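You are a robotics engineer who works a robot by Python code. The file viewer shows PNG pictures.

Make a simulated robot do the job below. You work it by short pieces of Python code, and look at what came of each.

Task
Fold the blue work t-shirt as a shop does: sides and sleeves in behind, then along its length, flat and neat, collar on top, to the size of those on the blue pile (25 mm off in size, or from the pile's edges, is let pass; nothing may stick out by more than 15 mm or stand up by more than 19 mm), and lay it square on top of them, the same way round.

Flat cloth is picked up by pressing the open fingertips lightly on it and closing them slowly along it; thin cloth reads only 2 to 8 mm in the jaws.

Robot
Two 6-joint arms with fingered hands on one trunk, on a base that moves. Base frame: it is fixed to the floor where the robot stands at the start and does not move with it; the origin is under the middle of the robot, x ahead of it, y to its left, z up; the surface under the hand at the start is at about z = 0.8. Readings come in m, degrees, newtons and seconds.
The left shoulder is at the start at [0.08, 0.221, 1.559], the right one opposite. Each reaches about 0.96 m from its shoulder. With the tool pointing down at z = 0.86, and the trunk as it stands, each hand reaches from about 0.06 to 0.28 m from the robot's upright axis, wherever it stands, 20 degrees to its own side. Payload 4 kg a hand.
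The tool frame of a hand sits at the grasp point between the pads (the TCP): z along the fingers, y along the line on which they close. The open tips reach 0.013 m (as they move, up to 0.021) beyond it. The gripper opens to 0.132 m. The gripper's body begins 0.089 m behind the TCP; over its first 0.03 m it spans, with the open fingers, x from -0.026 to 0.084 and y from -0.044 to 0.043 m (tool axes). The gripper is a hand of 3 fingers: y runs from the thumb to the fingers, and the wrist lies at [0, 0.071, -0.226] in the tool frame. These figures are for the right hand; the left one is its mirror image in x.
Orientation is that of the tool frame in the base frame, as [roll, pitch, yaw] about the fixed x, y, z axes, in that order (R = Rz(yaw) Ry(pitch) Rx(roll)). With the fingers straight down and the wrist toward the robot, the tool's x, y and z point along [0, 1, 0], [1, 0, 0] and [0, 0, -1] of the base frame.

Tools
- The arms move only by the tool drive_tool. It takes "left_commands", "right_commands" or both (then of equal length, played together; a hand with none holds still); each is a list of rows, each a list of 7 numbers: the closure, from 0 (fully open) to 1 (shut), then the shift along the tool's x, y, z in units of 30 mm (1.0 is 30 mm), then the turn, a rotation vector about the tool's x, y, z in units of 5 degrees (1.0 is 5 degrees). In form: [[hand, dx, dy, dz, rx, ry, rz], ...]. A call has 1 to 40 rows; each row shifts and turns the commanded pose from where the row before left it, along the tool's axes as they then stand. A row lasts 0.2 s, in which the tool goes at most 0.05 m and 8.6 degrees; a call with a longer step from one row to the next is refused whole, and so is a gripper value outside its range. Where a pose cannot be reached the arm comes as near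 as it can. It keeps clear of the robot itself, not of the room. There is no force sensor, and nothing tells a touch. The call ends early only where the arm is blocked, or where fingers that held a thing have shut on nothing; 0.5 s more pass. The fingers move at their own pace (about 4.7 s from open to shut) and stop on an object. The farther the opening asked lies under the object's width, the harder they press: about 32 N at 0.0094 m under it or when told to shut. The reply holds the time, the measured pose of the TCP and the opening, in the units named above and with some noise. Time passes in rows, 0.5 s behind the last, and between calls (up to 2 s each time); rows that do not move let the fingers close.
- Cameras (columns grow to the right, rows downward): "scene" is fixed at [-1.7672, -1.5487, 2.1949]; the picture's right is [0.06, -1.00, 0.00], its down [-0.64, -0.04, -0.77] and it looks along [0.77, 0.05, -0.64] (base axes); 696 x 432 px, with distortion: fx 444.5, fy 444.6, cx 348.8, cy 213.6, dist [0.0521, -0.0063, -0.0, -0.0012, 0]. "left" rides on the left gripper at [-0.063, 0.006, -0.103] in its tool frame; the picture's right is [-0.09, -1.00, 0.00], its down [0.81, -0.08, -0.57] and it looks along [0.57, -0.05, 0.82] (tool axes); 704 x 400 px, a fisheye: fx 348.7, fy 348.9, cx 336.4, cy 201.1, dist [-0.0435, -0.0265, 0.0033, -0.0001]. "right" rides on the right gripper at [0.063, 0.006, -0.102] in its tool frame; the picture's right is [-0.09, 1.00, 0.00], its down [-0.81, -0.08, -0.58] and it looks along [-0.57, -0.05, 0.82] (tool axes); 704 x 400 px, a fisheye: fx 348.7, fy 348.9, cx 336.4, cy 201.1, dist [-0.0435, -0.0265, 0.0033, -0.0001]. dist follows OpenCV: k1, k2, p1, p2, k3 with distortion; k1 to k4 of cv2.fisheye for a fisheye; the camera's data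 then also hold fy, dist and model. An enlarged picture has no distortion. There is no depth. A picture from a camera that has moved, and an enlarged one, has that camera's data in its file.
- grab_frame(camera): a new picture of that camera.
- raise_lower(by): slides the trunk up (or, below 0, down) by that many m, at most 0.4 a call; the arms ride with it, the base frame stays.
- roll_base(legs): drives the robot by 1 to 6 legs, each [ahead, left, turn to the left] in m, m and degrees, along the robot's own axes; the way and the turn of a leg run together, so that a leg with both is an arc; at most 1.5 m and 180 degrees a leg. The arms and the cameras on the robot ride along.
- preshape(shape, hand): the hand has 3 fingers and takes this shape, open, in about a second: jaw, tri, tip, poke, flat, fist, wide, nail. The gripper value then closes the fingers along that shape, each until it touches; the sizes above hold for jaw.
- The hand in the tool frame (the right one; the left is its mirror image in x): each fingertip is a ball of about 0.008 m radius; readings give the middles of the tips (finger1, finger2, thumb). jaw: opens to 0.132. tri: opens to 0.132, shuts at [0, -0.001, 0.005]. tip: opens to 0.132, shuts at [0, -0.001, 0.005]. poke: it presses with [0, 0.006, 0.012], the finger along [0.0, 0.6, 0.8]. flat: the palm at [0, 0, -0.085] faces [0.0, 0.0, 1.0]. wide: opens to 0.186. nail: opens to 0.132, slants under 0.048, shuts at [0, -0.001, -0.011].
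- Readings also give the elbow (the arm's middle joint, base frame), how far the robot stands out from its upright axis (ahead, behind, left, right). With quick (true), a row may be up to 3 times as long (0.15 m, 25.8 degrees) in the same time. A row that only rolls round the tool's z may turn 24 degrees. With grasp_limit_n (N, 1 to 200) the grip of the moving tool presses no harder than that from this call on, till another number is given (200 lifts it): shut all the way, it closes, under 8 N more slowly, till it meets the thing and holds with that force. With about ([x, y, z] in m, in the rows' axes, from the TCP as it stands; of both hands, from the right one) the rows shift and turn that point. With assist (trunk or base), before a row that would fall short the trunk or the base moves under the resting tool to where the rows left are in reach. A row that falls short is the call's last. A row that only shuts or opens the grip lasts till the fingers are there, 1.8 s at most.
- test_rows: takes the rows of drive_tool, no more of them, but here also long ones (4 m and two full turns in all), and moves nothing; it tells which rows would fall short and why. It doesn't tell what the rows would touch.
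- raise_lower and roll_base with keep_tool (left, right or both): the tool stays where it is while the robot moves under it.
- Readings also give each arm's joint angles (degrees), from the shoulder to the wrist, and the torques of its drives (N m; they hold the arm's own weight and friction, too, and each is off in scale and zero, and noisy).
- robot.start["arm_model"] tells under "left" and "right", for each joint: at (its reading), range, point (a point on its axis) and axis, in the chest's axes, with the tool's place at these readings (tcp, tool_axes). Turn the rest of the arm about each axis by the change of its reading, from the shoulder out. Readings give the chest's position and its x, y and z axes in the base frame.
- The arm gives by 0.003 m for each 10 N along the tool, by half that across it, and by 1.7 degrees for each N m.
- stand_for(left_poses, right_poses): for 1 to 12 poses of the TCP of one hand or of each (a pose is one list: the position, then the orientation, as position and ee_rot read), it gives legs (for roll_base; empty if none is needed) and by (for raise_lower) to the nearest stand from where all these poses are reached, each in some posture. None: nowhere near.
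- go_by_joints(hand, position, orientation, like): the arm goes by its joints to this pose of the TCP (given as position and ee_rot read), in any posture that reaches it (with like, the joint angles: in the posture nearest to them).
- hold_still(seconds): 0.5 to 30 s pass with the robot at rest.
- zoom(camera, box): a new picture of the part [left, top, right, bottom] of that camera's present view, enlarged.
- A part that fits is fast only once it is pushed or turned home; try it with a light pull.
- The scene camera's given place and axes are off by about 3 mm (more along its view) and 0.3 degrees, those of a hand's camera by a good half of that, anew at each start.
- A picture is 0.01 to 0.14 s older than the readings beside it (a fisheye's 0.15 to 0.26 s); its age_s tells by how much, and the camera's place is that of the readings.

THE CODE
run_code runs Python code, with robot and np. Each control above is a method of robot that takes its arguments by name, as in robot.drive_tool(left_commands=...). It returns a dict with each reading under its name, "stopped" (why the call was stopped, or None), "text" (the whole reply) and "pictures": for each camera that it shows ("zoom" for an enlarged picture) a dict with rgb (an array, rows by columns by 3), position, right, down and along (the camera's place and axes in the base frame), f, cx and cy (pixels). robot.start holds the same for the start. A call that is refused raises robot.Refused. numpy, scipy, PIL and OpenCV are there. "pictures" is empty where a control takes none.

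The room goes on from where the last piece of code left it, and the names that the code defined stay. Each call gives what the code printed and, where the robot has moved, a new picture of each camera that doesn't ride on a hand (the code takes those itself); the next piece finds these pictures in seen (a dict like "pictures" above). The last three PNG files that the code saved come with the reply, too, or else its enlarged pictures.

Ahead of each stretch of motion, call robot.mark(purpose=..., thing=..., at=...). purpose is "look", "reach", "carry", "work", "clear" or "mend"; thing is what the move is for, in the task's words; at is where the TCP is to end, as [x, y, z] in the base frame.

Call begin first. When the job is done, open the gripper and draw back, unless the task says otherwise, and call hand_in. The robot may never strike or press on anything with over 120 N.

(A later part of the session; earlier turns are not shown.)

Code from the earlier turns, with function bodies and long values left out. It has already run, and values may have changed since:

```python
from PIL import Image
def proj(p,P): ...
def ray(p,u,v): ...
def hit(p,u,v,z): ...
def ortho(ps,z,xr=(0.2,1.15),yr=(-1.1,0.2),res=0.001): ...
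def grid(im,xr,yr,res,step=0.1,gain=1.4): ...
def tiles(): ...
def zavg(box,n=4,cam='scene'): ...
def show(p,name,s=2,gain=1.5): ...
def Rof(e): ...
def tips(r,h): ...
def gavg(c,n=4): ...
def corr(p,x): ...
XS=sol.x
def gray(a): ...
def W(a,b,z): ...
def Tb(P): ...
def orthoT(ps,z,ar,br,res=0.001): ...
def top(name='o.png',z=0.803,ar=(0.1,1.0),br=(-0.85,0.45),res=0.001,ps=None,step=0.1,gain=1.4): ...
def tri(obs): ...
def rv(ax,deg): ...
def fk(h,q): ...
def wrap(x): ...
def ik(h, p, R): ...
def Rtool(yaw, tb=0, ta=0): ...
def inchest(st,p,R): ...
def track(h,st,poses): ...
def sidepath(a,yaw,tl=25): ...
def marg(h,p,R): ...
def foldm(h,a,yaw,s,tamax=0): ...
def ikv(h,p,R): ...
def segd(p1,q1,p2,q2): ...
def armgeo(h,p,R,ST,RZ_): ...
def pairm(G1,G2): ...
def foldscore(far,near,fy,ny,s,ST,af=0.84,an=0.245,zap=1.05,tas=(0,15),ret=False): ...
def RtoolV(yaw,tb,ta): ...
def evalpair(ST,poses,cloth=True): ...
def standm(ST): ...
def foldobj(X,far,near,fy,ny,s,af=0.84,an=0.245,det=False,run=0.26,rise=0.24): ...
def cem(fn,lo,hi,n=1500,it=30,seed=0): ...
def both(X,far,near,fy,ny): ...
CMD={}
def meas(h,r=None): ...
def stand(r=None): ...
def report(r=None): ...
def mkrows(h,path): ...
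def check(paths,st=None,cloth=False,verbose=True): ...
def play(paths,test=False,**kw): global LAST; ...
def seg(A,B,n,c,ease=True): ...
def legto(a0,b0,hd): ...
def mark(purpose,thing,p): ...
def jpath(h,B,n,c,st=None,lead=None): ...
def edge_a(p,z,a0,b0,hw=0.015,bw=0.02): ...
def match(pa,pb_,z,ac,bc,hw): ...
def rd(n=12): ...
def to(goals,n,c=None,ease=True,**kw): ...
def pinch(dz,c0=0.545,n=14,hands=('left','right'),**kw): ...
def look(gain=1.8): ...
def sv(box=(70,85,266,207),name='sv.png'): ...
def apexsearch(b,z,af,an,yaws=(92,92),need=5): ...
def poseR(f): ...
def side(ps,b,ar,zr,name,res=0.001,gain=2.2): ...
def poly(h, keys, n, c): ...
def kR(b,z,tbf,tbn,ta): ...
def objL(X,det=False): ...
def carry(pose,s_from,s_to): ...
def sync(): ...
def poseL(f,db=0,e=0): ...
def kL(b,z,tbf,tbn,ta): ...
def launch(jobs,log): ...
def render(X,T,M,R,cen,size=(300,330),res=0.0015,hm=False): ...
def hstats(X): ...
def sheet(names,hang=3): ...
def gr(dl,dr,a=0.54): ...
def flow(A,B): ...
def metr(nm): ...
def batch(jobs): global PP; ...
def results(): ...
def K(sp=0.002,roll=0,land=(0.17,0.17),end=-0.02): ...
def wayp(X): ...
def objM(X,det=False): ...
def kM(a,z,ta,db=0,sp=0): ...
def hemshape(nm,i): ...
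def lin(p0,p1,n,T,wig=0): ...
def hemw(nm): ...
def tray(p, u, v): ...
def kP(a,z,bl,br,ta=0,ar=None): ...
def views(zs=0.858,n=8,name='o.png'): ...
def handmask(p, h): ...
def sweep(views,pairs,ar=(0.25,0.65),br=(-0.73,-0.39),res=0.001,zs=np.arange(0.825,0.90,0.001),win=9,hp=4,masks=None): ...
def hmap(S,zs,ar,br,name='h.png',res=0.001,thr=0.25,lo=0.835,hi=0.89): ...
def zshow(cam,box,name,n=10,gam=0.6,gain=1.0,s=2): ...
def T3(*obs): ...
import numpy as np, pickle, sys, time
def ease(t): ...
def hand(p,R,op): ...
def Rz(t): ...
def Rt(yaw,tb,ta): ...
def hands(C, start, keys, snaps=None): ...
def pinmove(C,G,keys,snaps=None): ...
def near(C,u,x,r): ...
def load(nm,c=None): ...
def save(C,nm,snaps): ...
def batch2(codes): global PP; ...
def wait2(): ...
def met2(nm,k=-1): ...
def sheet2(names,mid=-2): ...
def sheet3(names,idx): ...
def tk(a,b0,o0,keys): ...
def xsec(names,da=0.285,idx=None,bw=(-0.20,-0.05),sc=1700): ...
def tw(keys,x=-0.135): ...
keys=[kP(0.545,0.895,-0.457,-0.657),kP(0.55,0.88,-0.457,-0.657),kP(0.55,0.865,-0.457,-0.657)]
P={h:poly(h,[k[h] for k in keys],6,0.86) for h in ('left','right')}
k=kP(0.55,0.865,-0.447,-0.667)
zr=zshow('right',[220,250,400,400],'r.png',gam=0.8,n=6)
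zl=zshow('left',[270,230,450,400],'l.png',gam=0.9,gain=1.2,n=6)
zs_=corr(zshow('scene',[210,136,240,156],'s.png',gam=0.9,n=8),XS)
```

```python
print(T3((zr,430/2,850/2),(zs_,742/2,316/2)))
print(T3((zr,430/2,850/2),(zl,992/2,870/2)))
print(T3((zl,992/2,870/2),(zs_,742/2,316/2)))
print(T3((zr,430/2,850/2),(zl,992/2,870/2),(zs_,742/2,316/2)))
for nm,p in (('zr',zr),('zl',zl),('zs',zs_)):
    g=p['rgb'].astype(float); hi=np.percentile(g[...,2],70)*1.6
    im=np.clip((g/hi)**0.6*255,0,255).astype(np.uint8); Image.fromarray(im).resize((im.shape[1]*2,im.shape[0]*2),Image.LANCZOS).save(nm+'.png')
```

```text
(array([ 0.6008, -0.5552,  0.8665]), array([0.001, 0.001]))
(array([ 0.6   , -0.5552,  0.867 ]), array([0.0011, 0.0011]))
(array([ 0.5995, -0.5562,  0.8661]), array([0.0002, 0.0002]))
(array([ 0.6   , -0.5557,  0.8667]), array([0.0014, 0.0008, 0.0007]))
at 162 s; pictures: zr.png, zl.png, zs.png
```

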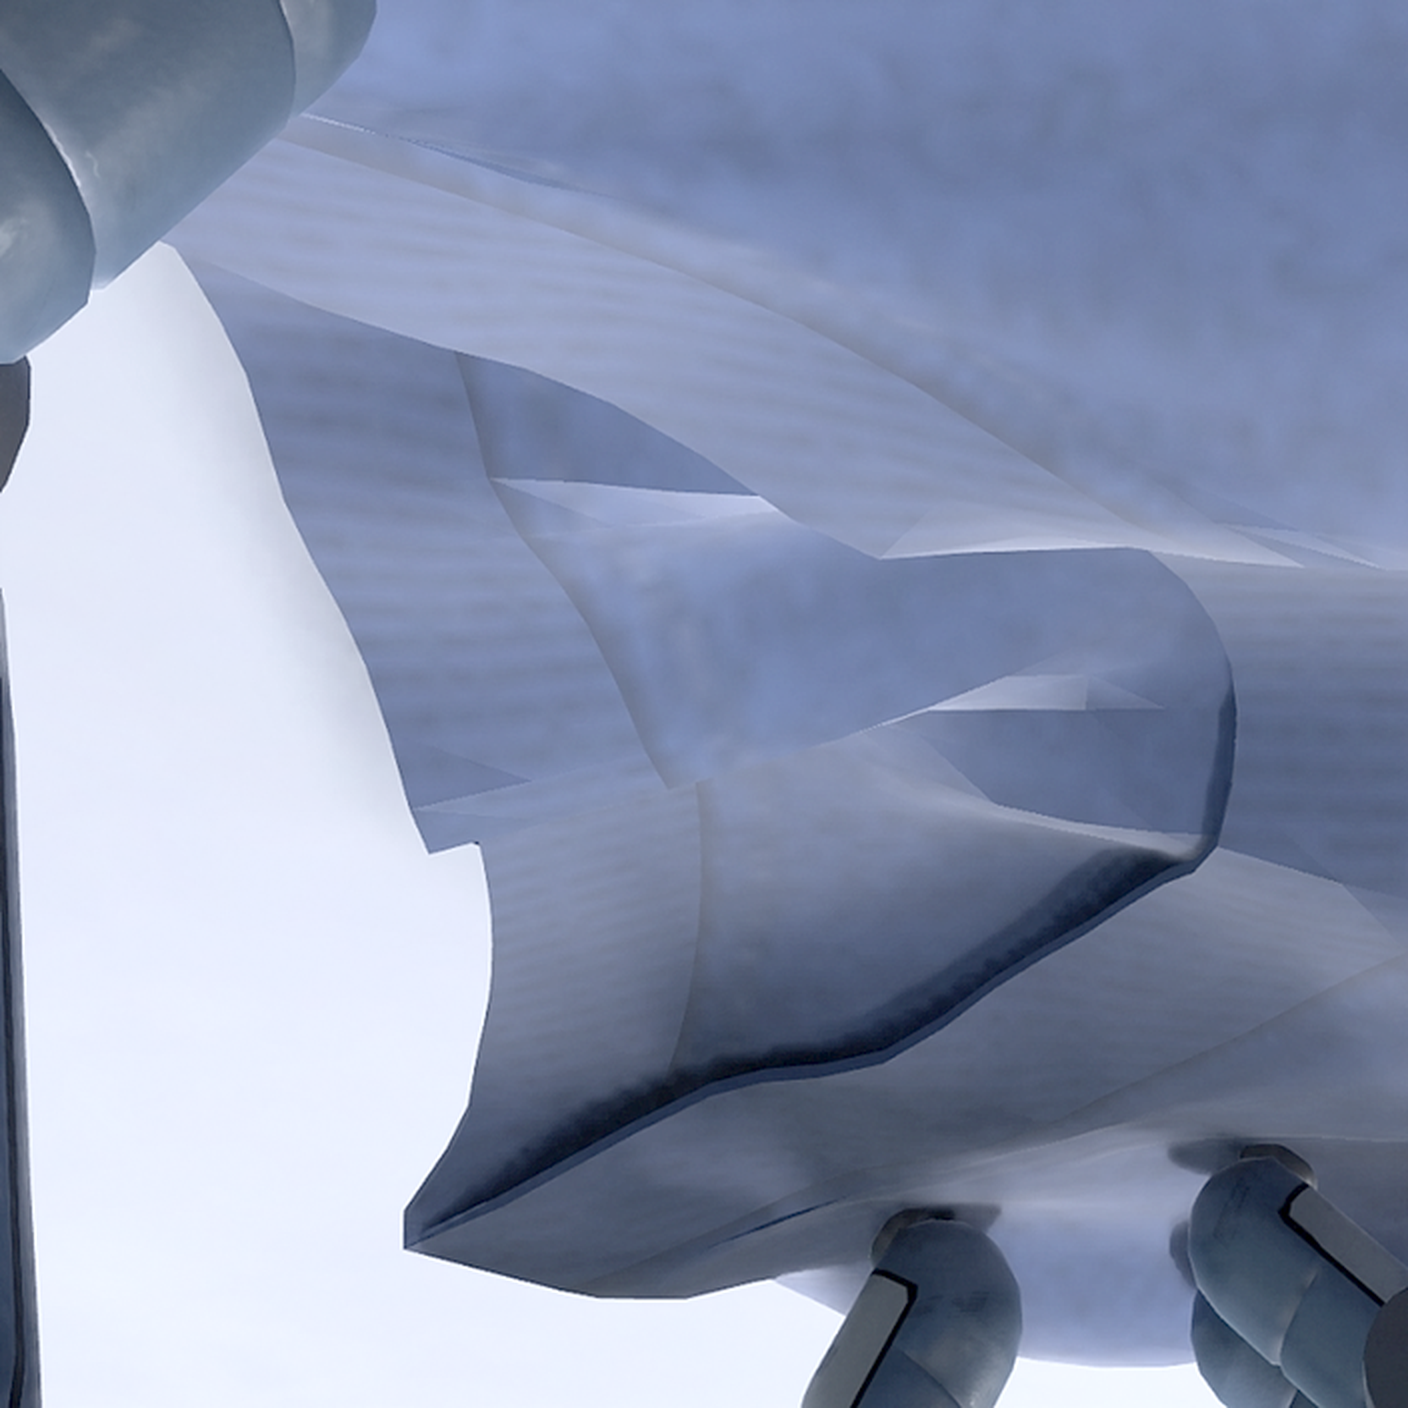

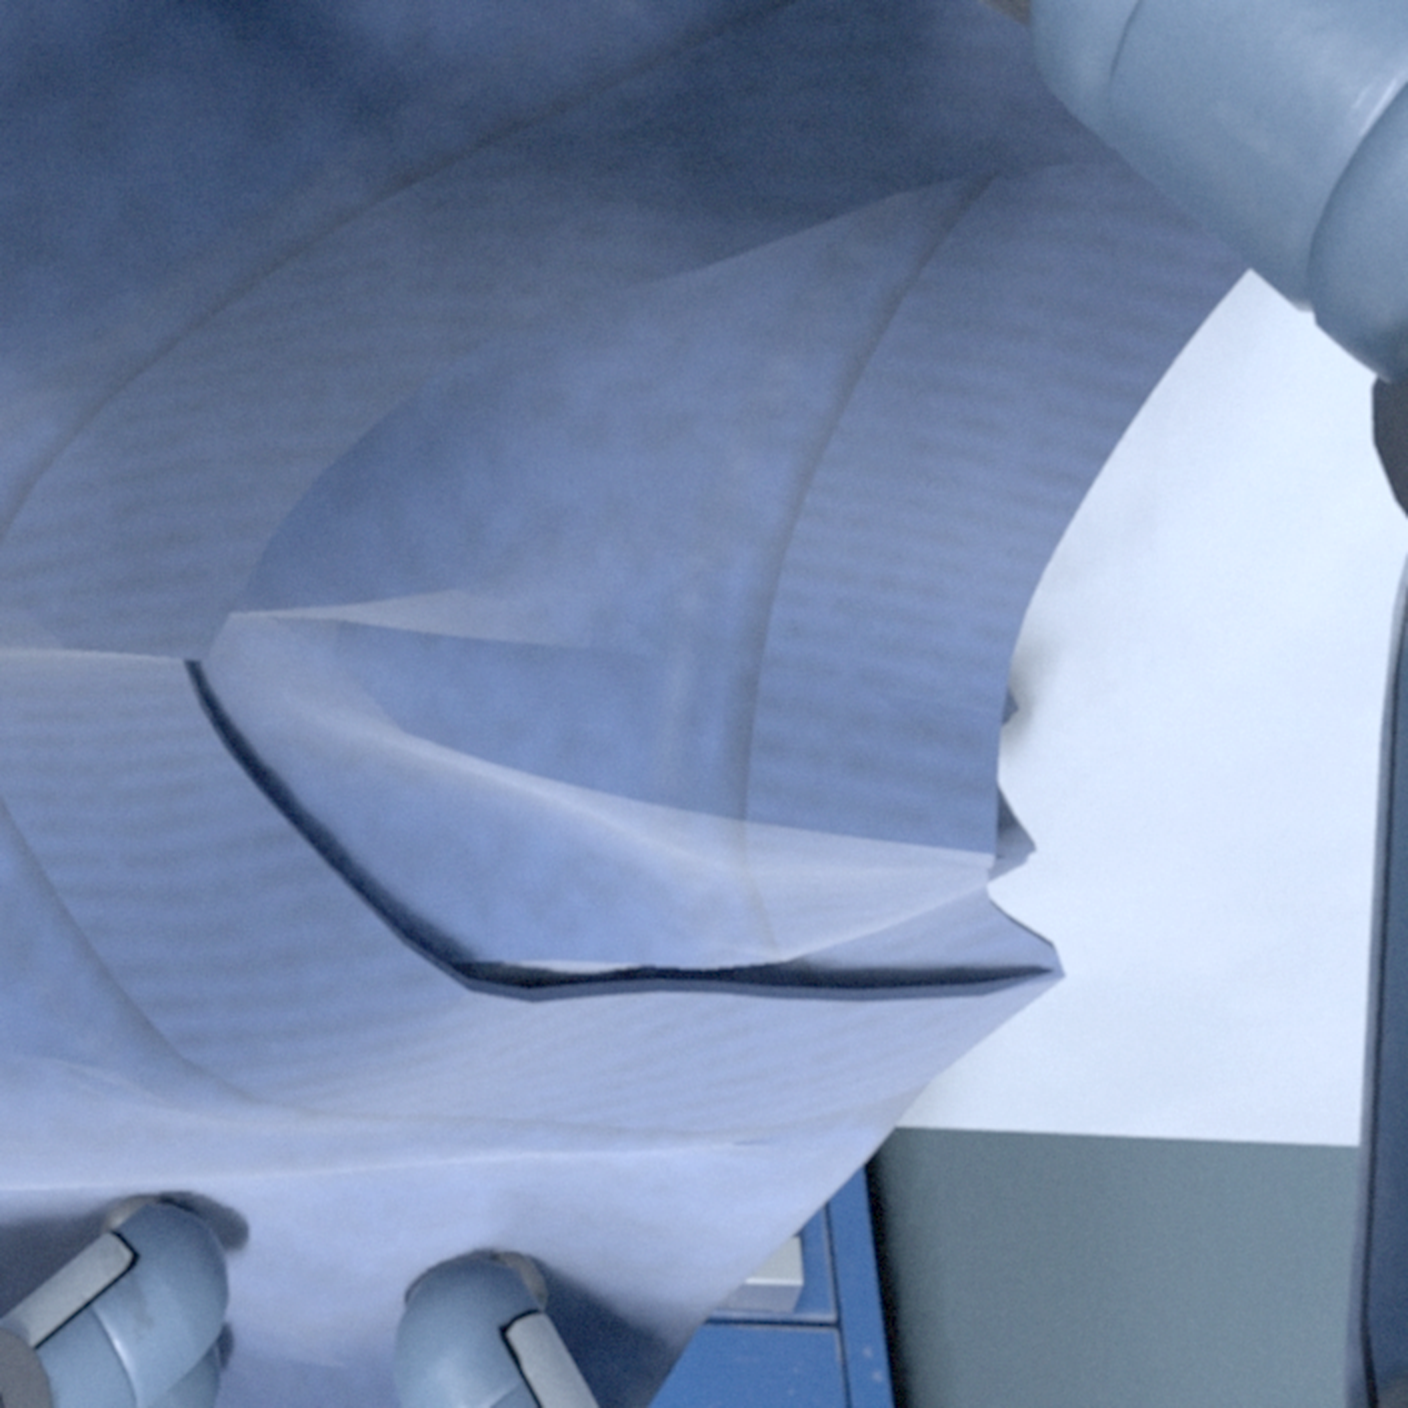

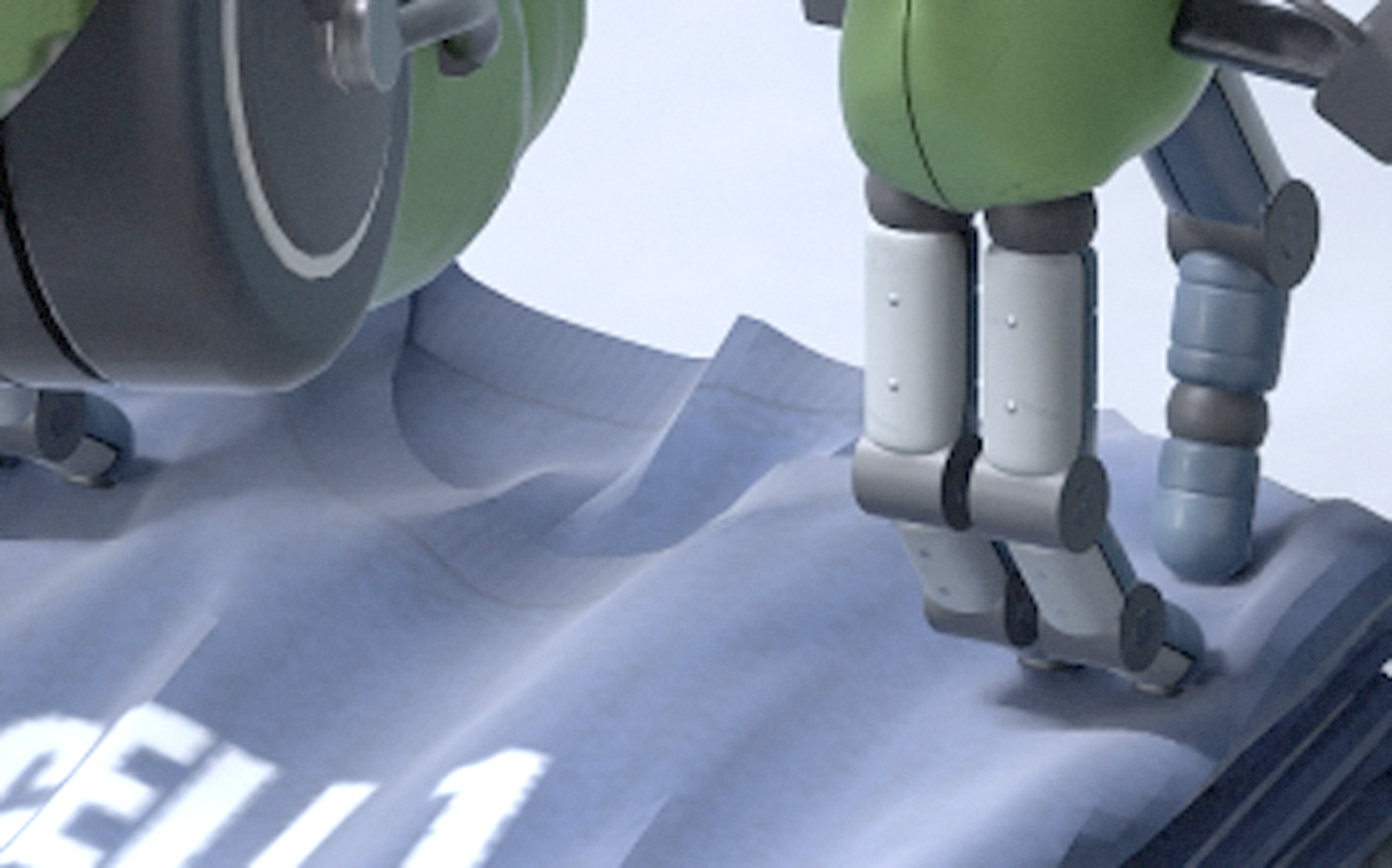

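```python
print('L peak',T3((zr,405/2,1245/2),(zs_,455/2,262/2)))
print('R peak',T3((zl,1062/2,975/2),(zr,170/2,245/2)))
print('R collar knee',T3((zl,530/2,998/2),(zr,880/2,558/2)))
print('R collar knee',T3((zl,530/2,998/2),(zs_,778/2,462/2)))
print('L collar knee',T3((zr,880/2,1062/2),(zs_,395/2,385/2)))
for (u,v) in ((600,1296),(690,1296)):
    print([Tb(hit(zr,u/2,v/2,z)).round(3) for z in (0.855,0.86,0.865,0.87)])
```

```text
L peak (array([ 0.6169, -0.484 ,  0.8615]), array([0.0063, 0.0063]))
R peak (array([ 0.6172, -0.6033,  0.8471]), array([0.0031, 0.0031]))
R collar knee (array([ 0.563 , -0.5839,  0.8634]), array([0.0015, 0.0015]))
R collar knee (array([ 0.5639, -0.5846,  0.8625]), array([0.001, 0.001]))
L collar knee (array([ 0.5699, -0.5002,  0.8589]), array([0.001, 0.001]))
[array([ 0.609, -0.438,  0.855]), array([ 0.606, -0.451,  0.86 ]), array([ 0.604, -0.464,  0.865]), array([ 0.601, -0.477,  0.87 ])]
[array([ 0.599, -0.437,  0.855]), array([ 0.597, -0.45 ,  0.86 ]), array([ 0.594, -0.463,  0.865]), array([ 0.592, -0.476,  0.87 ])]
at 162 s; pictures: none, as the robot has not moved
```

```python
keys=[kP(0.55,0.885,-0.447,-0.667),kP(0.525,0.915,-0.444,-0.670),kP(0.47,0.925,-0.440,-0.676)]
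P={h:poly(h,[k[h] for k in keys],6,0.86) for h in ('left','right')}
m,G=check(P)
r=play(P,test=True)
```

```text
margin [11. 10.  9. 10. 10. 10.]
left jm [11. 10.  9. 10. 10. 10.] 
  q_end [ -16.   -1.    0.   93.  -12.  -54. -162.]
right jm [14. 13. 12. 13. 13. 13.] 
  q_end [ -16.   -1.    0.   93.  -13.  -54. -159.]
every row is in reach
left fingertips at the last pose, as now bent (base frame): [[0.328, -0.531, 0.92], [0.322, -0.554, 0.92], [0.359, -0.551, 0.922]]
right fingertips at the last pose, as now bent (base frame): [[0.262, -0.781, 0.92], [0.268, -0.757, 0.92], [0.298, -0.778, 0.921]]
at 162 s; pictures: scene
```

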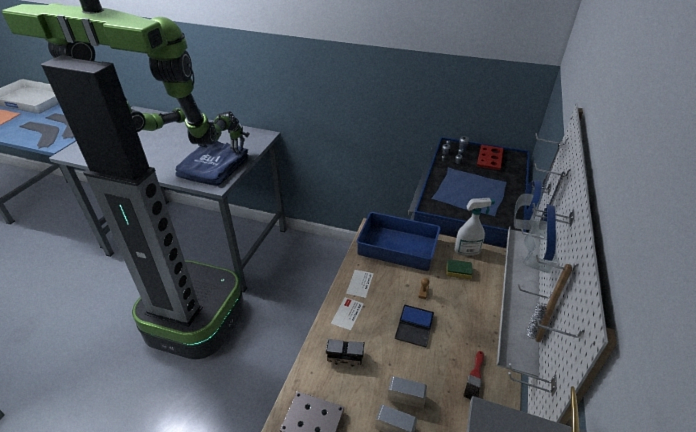

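```python
mark('clear','blue work t-shirt',[0.47,-0.676,0.925])
r=play(P)
V=views()
```

```text
t 163.7 stopped None stand [-0.041 -0.566  1.     1.55 ]
left [ 0.4703 -0.4405  0.9258] err mm [ 0.3 -0.5  0.8] deg [ 0.  -0.1  0.1] open 0.0187 tipz [0.9215 0.9207 0.9221] q [-15.6, -0.5, 0.0, 93.0, -11.6, -53.8, -161.9] tq [-0.75, 8.89, -0.68, 6.83, -0.47, 0.59, -0.12]
right [ 0.4702 -0.6751  0.9258] err mm [0.2 0.9 0.8] deg [ 0.1 -0.   0. ] open 0.019 tipz [0.9216 0.9203 0.9209] q [-16.3, -0.9, 0.0, 93.5, -13.6, -54.6, -158.5] tq [-0.83, 9.09, 0.6, 6.76, -0.16, 0.31, 0.11]
at 164 s; pictures: scene, o.png, hands.png, sv.png
```

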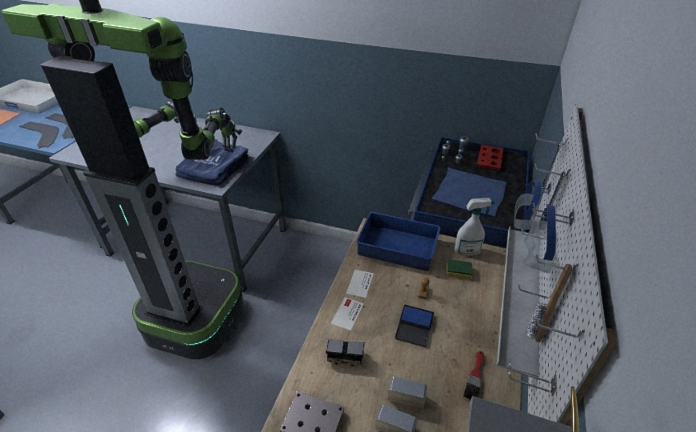

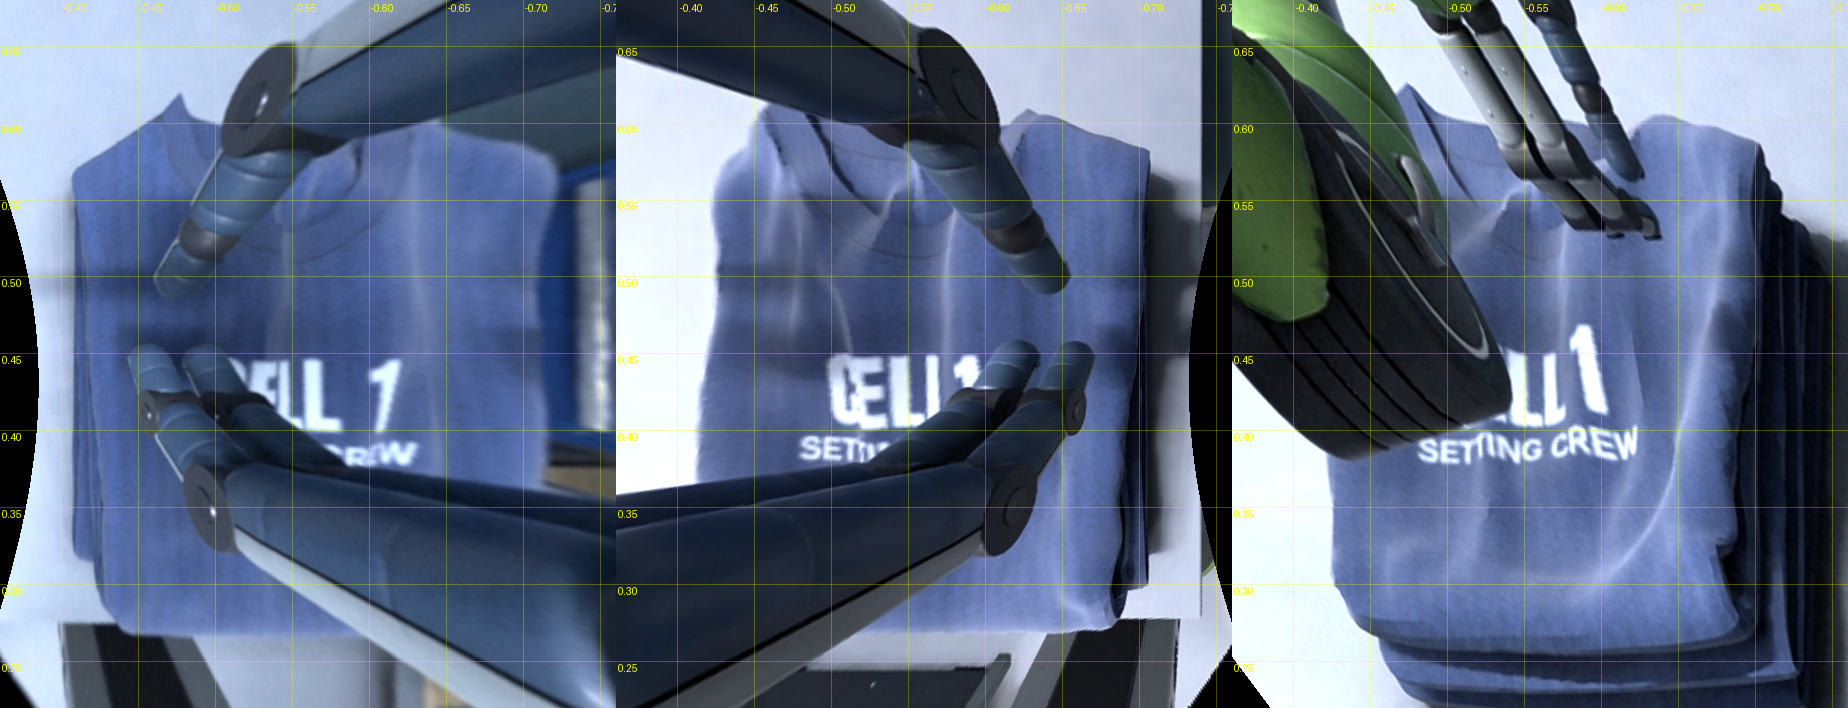

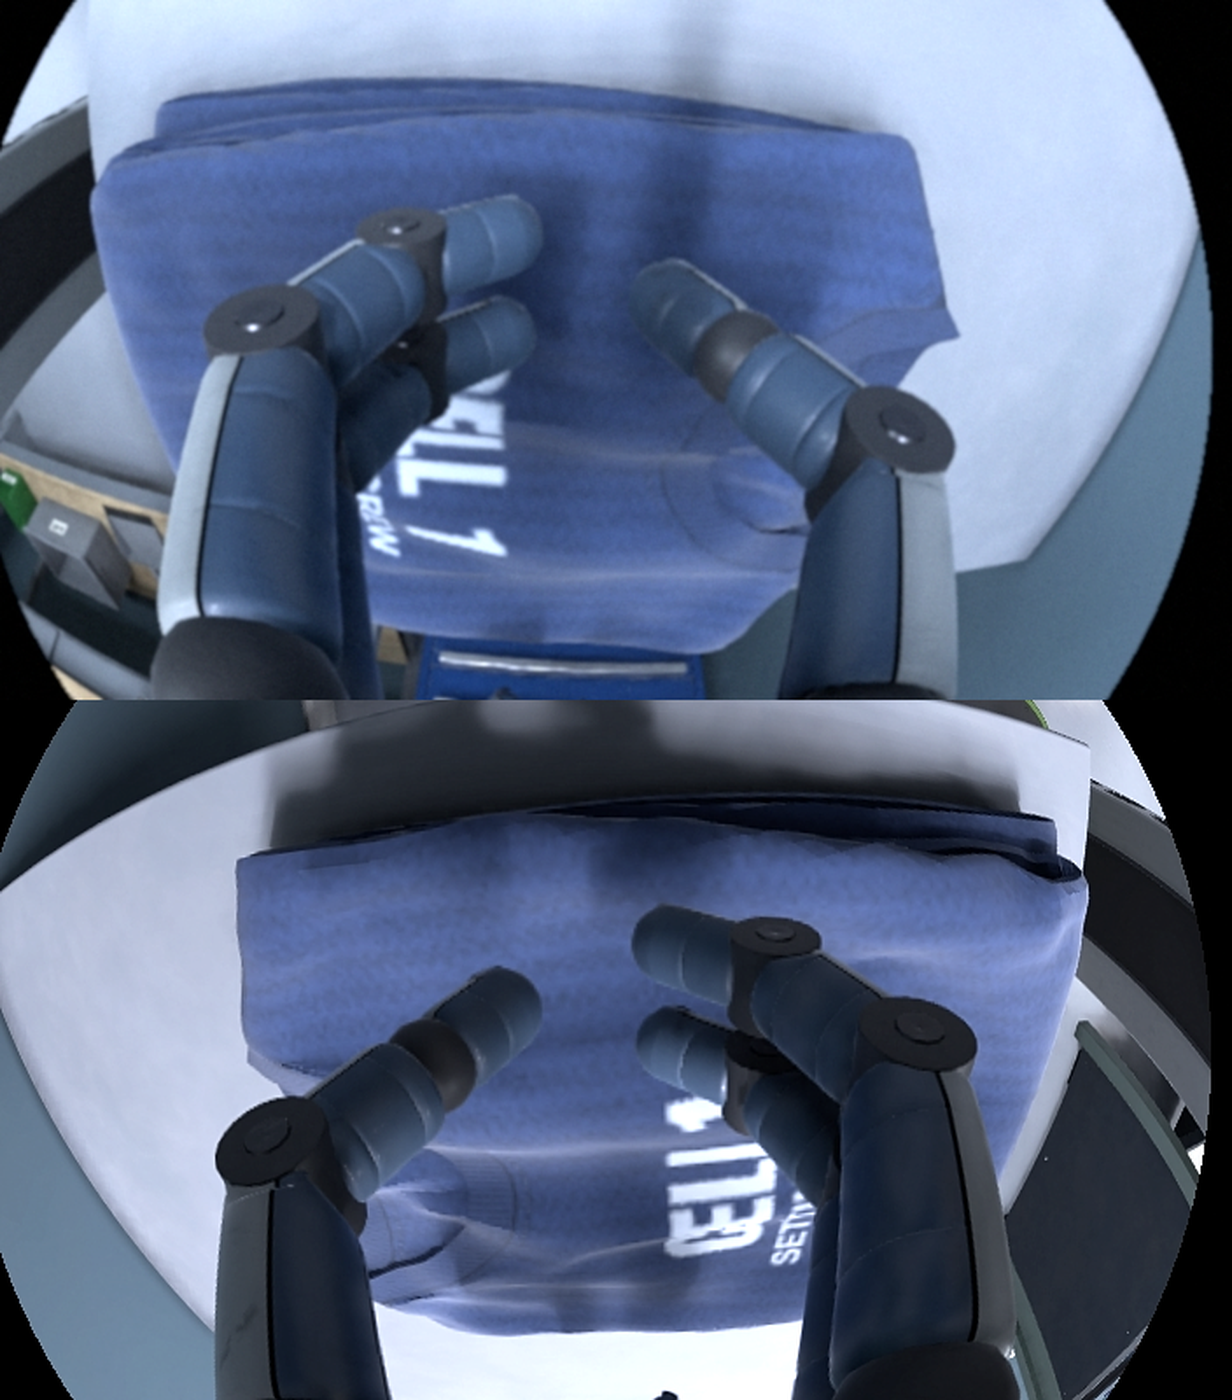

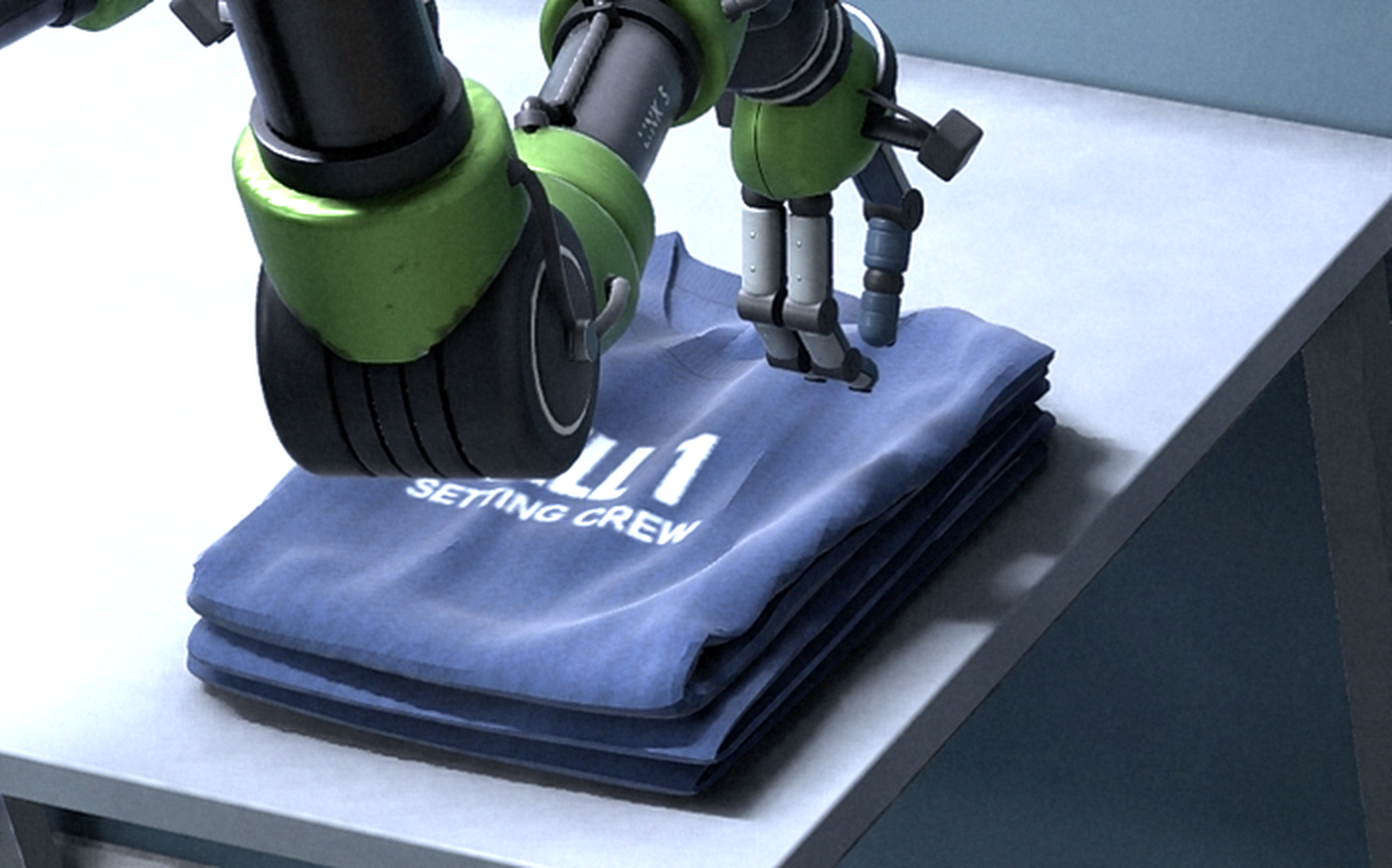

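```python
z1=corr(zshow('scene',[205,140,255,186],'z1.png',n=12,gam=0.55),XS)
z2=zshow('right',[110,30,330,150],'z2.png',n=8,gam=0.5)
z3=zshow('left',[400,30,580,210],'z3.png',n=8,gam=0.6)
print(z1['rgb'].shape,z2['rgb'].shape,z3['rgb'].shape)
```

```text
(434, 696, 3) (704, 704, 3) (704, 704, 3)
at 164 s; pictures: z1.png, z2.png, z3.png
```

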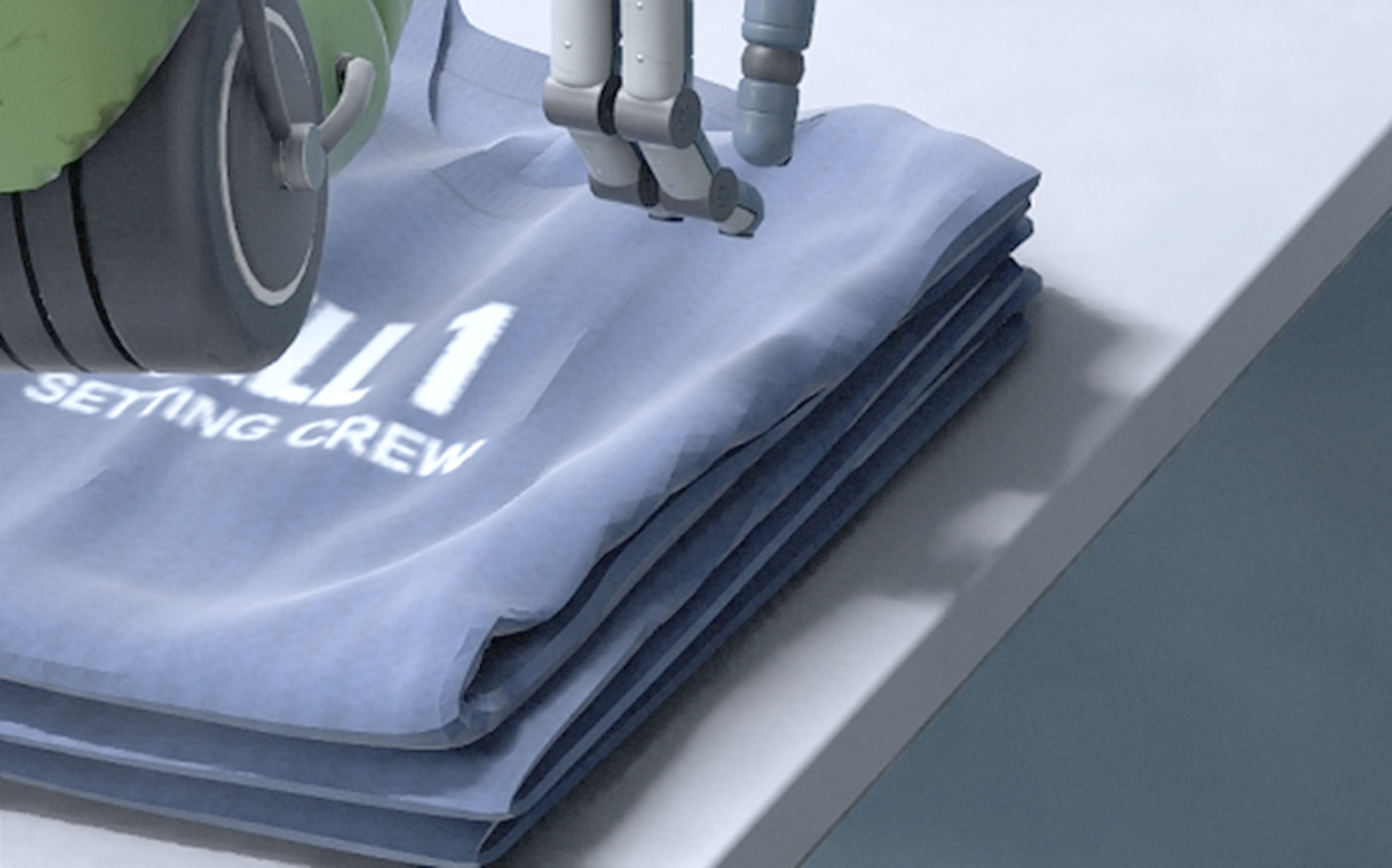

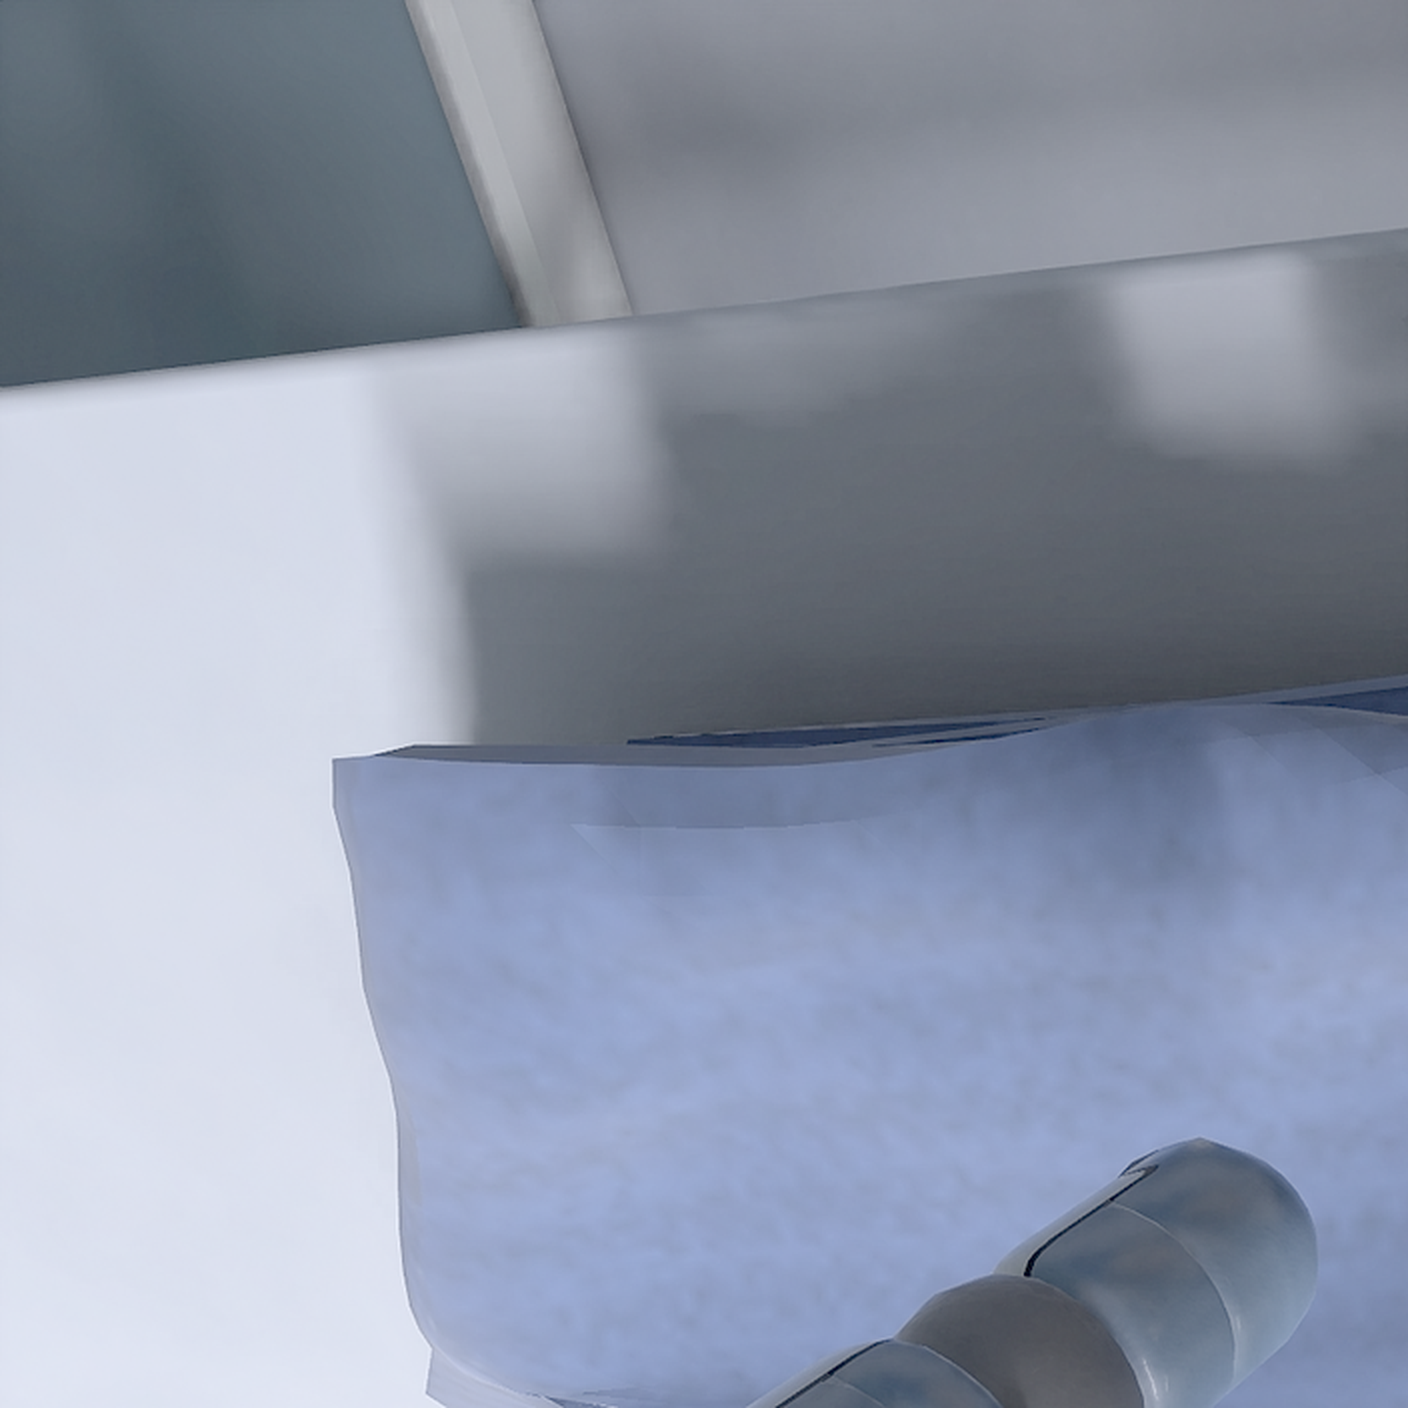

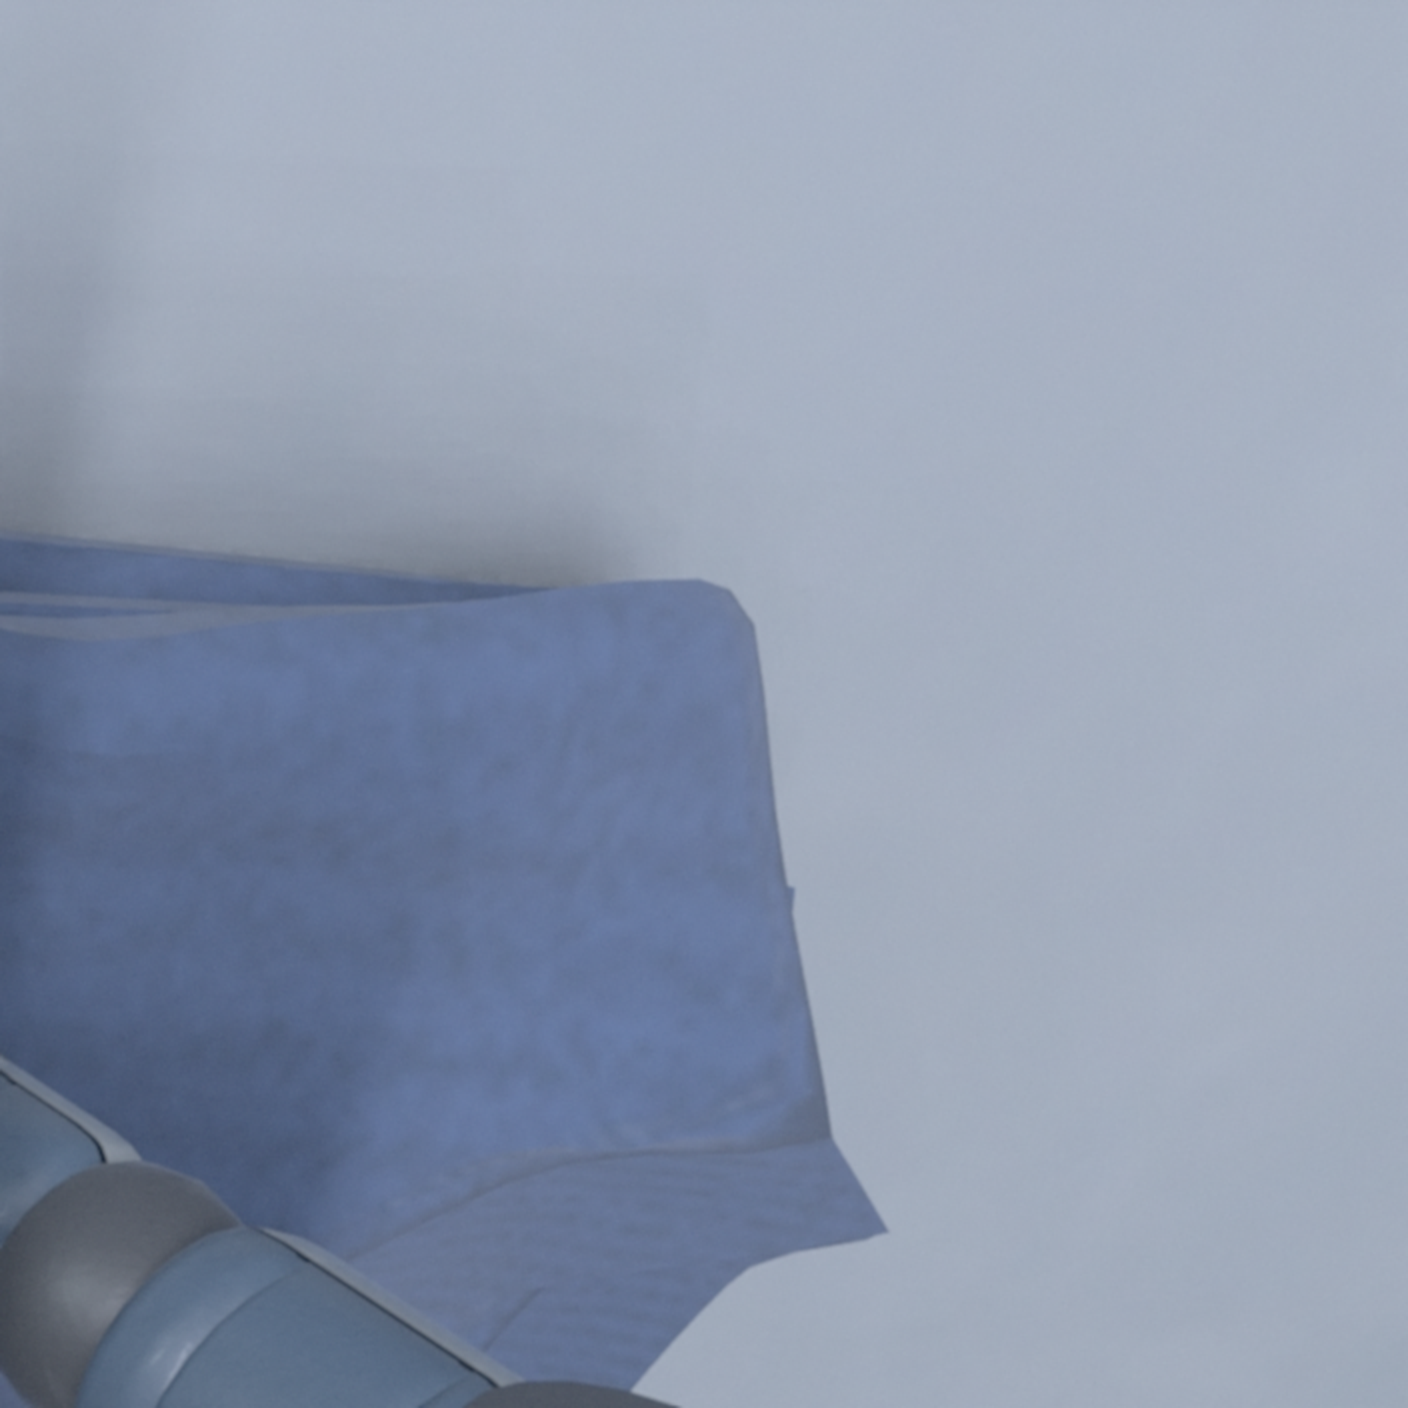

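```python
print('R far corner',T3((z2,333/2,760/2),(z1,1040/2,174/2)))
print('R far corner2',T3((z2,415/2,745/2),(z1,1032/2,200/2)))
print('L collar peak',T3((z3,888/2,1232/2),(V['scene'],677/2,232/2)))
for z in (0.85,0.858,0.866): print(z,'L corner',Tb(hit(z3,700/2,580/2,z)).round(4),Tb(hit(z3,730/2,592/2,z)).round(4), 'R',Tb(hit(z2,415/2,745/2,z)).round(4),Tb(hit(z2,1200/2,703/2,z)).round(4))
for z in (0.81,0.825,0.833): print(z,'pile L',Tb(hit(z3,0/2,535/2,z)).round(4),Tb(hit(z3,540/2,588/2,z)).round(4),'pile R',Tb(hit(z2,630/2,740/2,z)).round(4),Tb(hit(z2,1400/2,677/2,z)).round(4))
z4=zshow('left',[200,240,470,399],'z4.png',n=8,gam=0.7)
z5=zshow('right',[200,240,470,399],'z5.png',n=8,gam=0.7)
print(z4['rgb'].shape)
```

```text
R far corner (array([ 0.5798, -0.707 ,  0.8613]), array([0.0003, 0.0003]))
R far corner2 (array([ 0.5745, -0.7064,  0.8553]), array([0.0001, 0.0001]))
L collar peak (array([ 0.6209, -0.477 ,  0.8594]), array([0.0009, 0.0009]))
0.85 L corner [ 0.5693 -0.4078  0.85  ] [ 0.5728 -0.4086  0.85  ] R [ 0.5778 -0.7053  0.85  ] [ 0.4928 -0.7017  0.85  ]
0.858 L corner [ 0.5645 -0.4065  0.858 ] [ 0.5679 -0.4073  0.858 ] R [ 0.5727 -0.7068  0.858 ] [ 0.4915 -0.7034  0.858 ]
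0.866 L corner [ 0.5598 -0.4052  0.866 ] [ 0.563  -0.4059  0.866 ] R [ 0.5675 -0.7083  0.866 ] [ 0.4902 -0.705   0.866 ]
0.81 pile L [ 0.5054 -0.4174  0.81  ] [ 0.5735 -0.4172  0.81  ] pile R [ 0.5749 -0.6958  0.81  ] [ 0.473  -0.6941  0.81  ]
0.825 pile L [ 0.5026 -0.4147  0.825 ] [ 0.566  -0.4145  0.825 ] pile R [ 0.5672 -0.6988  0.825 ] [ 0.4724 -0.6972  0.825 ]
0.833 pile L [ 0.501  -0.4133  0.833 ] [ 0.562  -0.4131  0.833 ] pile R [ 0.5632 -0.7003  0.833 ] [ 0.4721 -0.6988  0.833 ]
(704, 704, 3)
at 164 s; pictures: z4.png, z5.png
```

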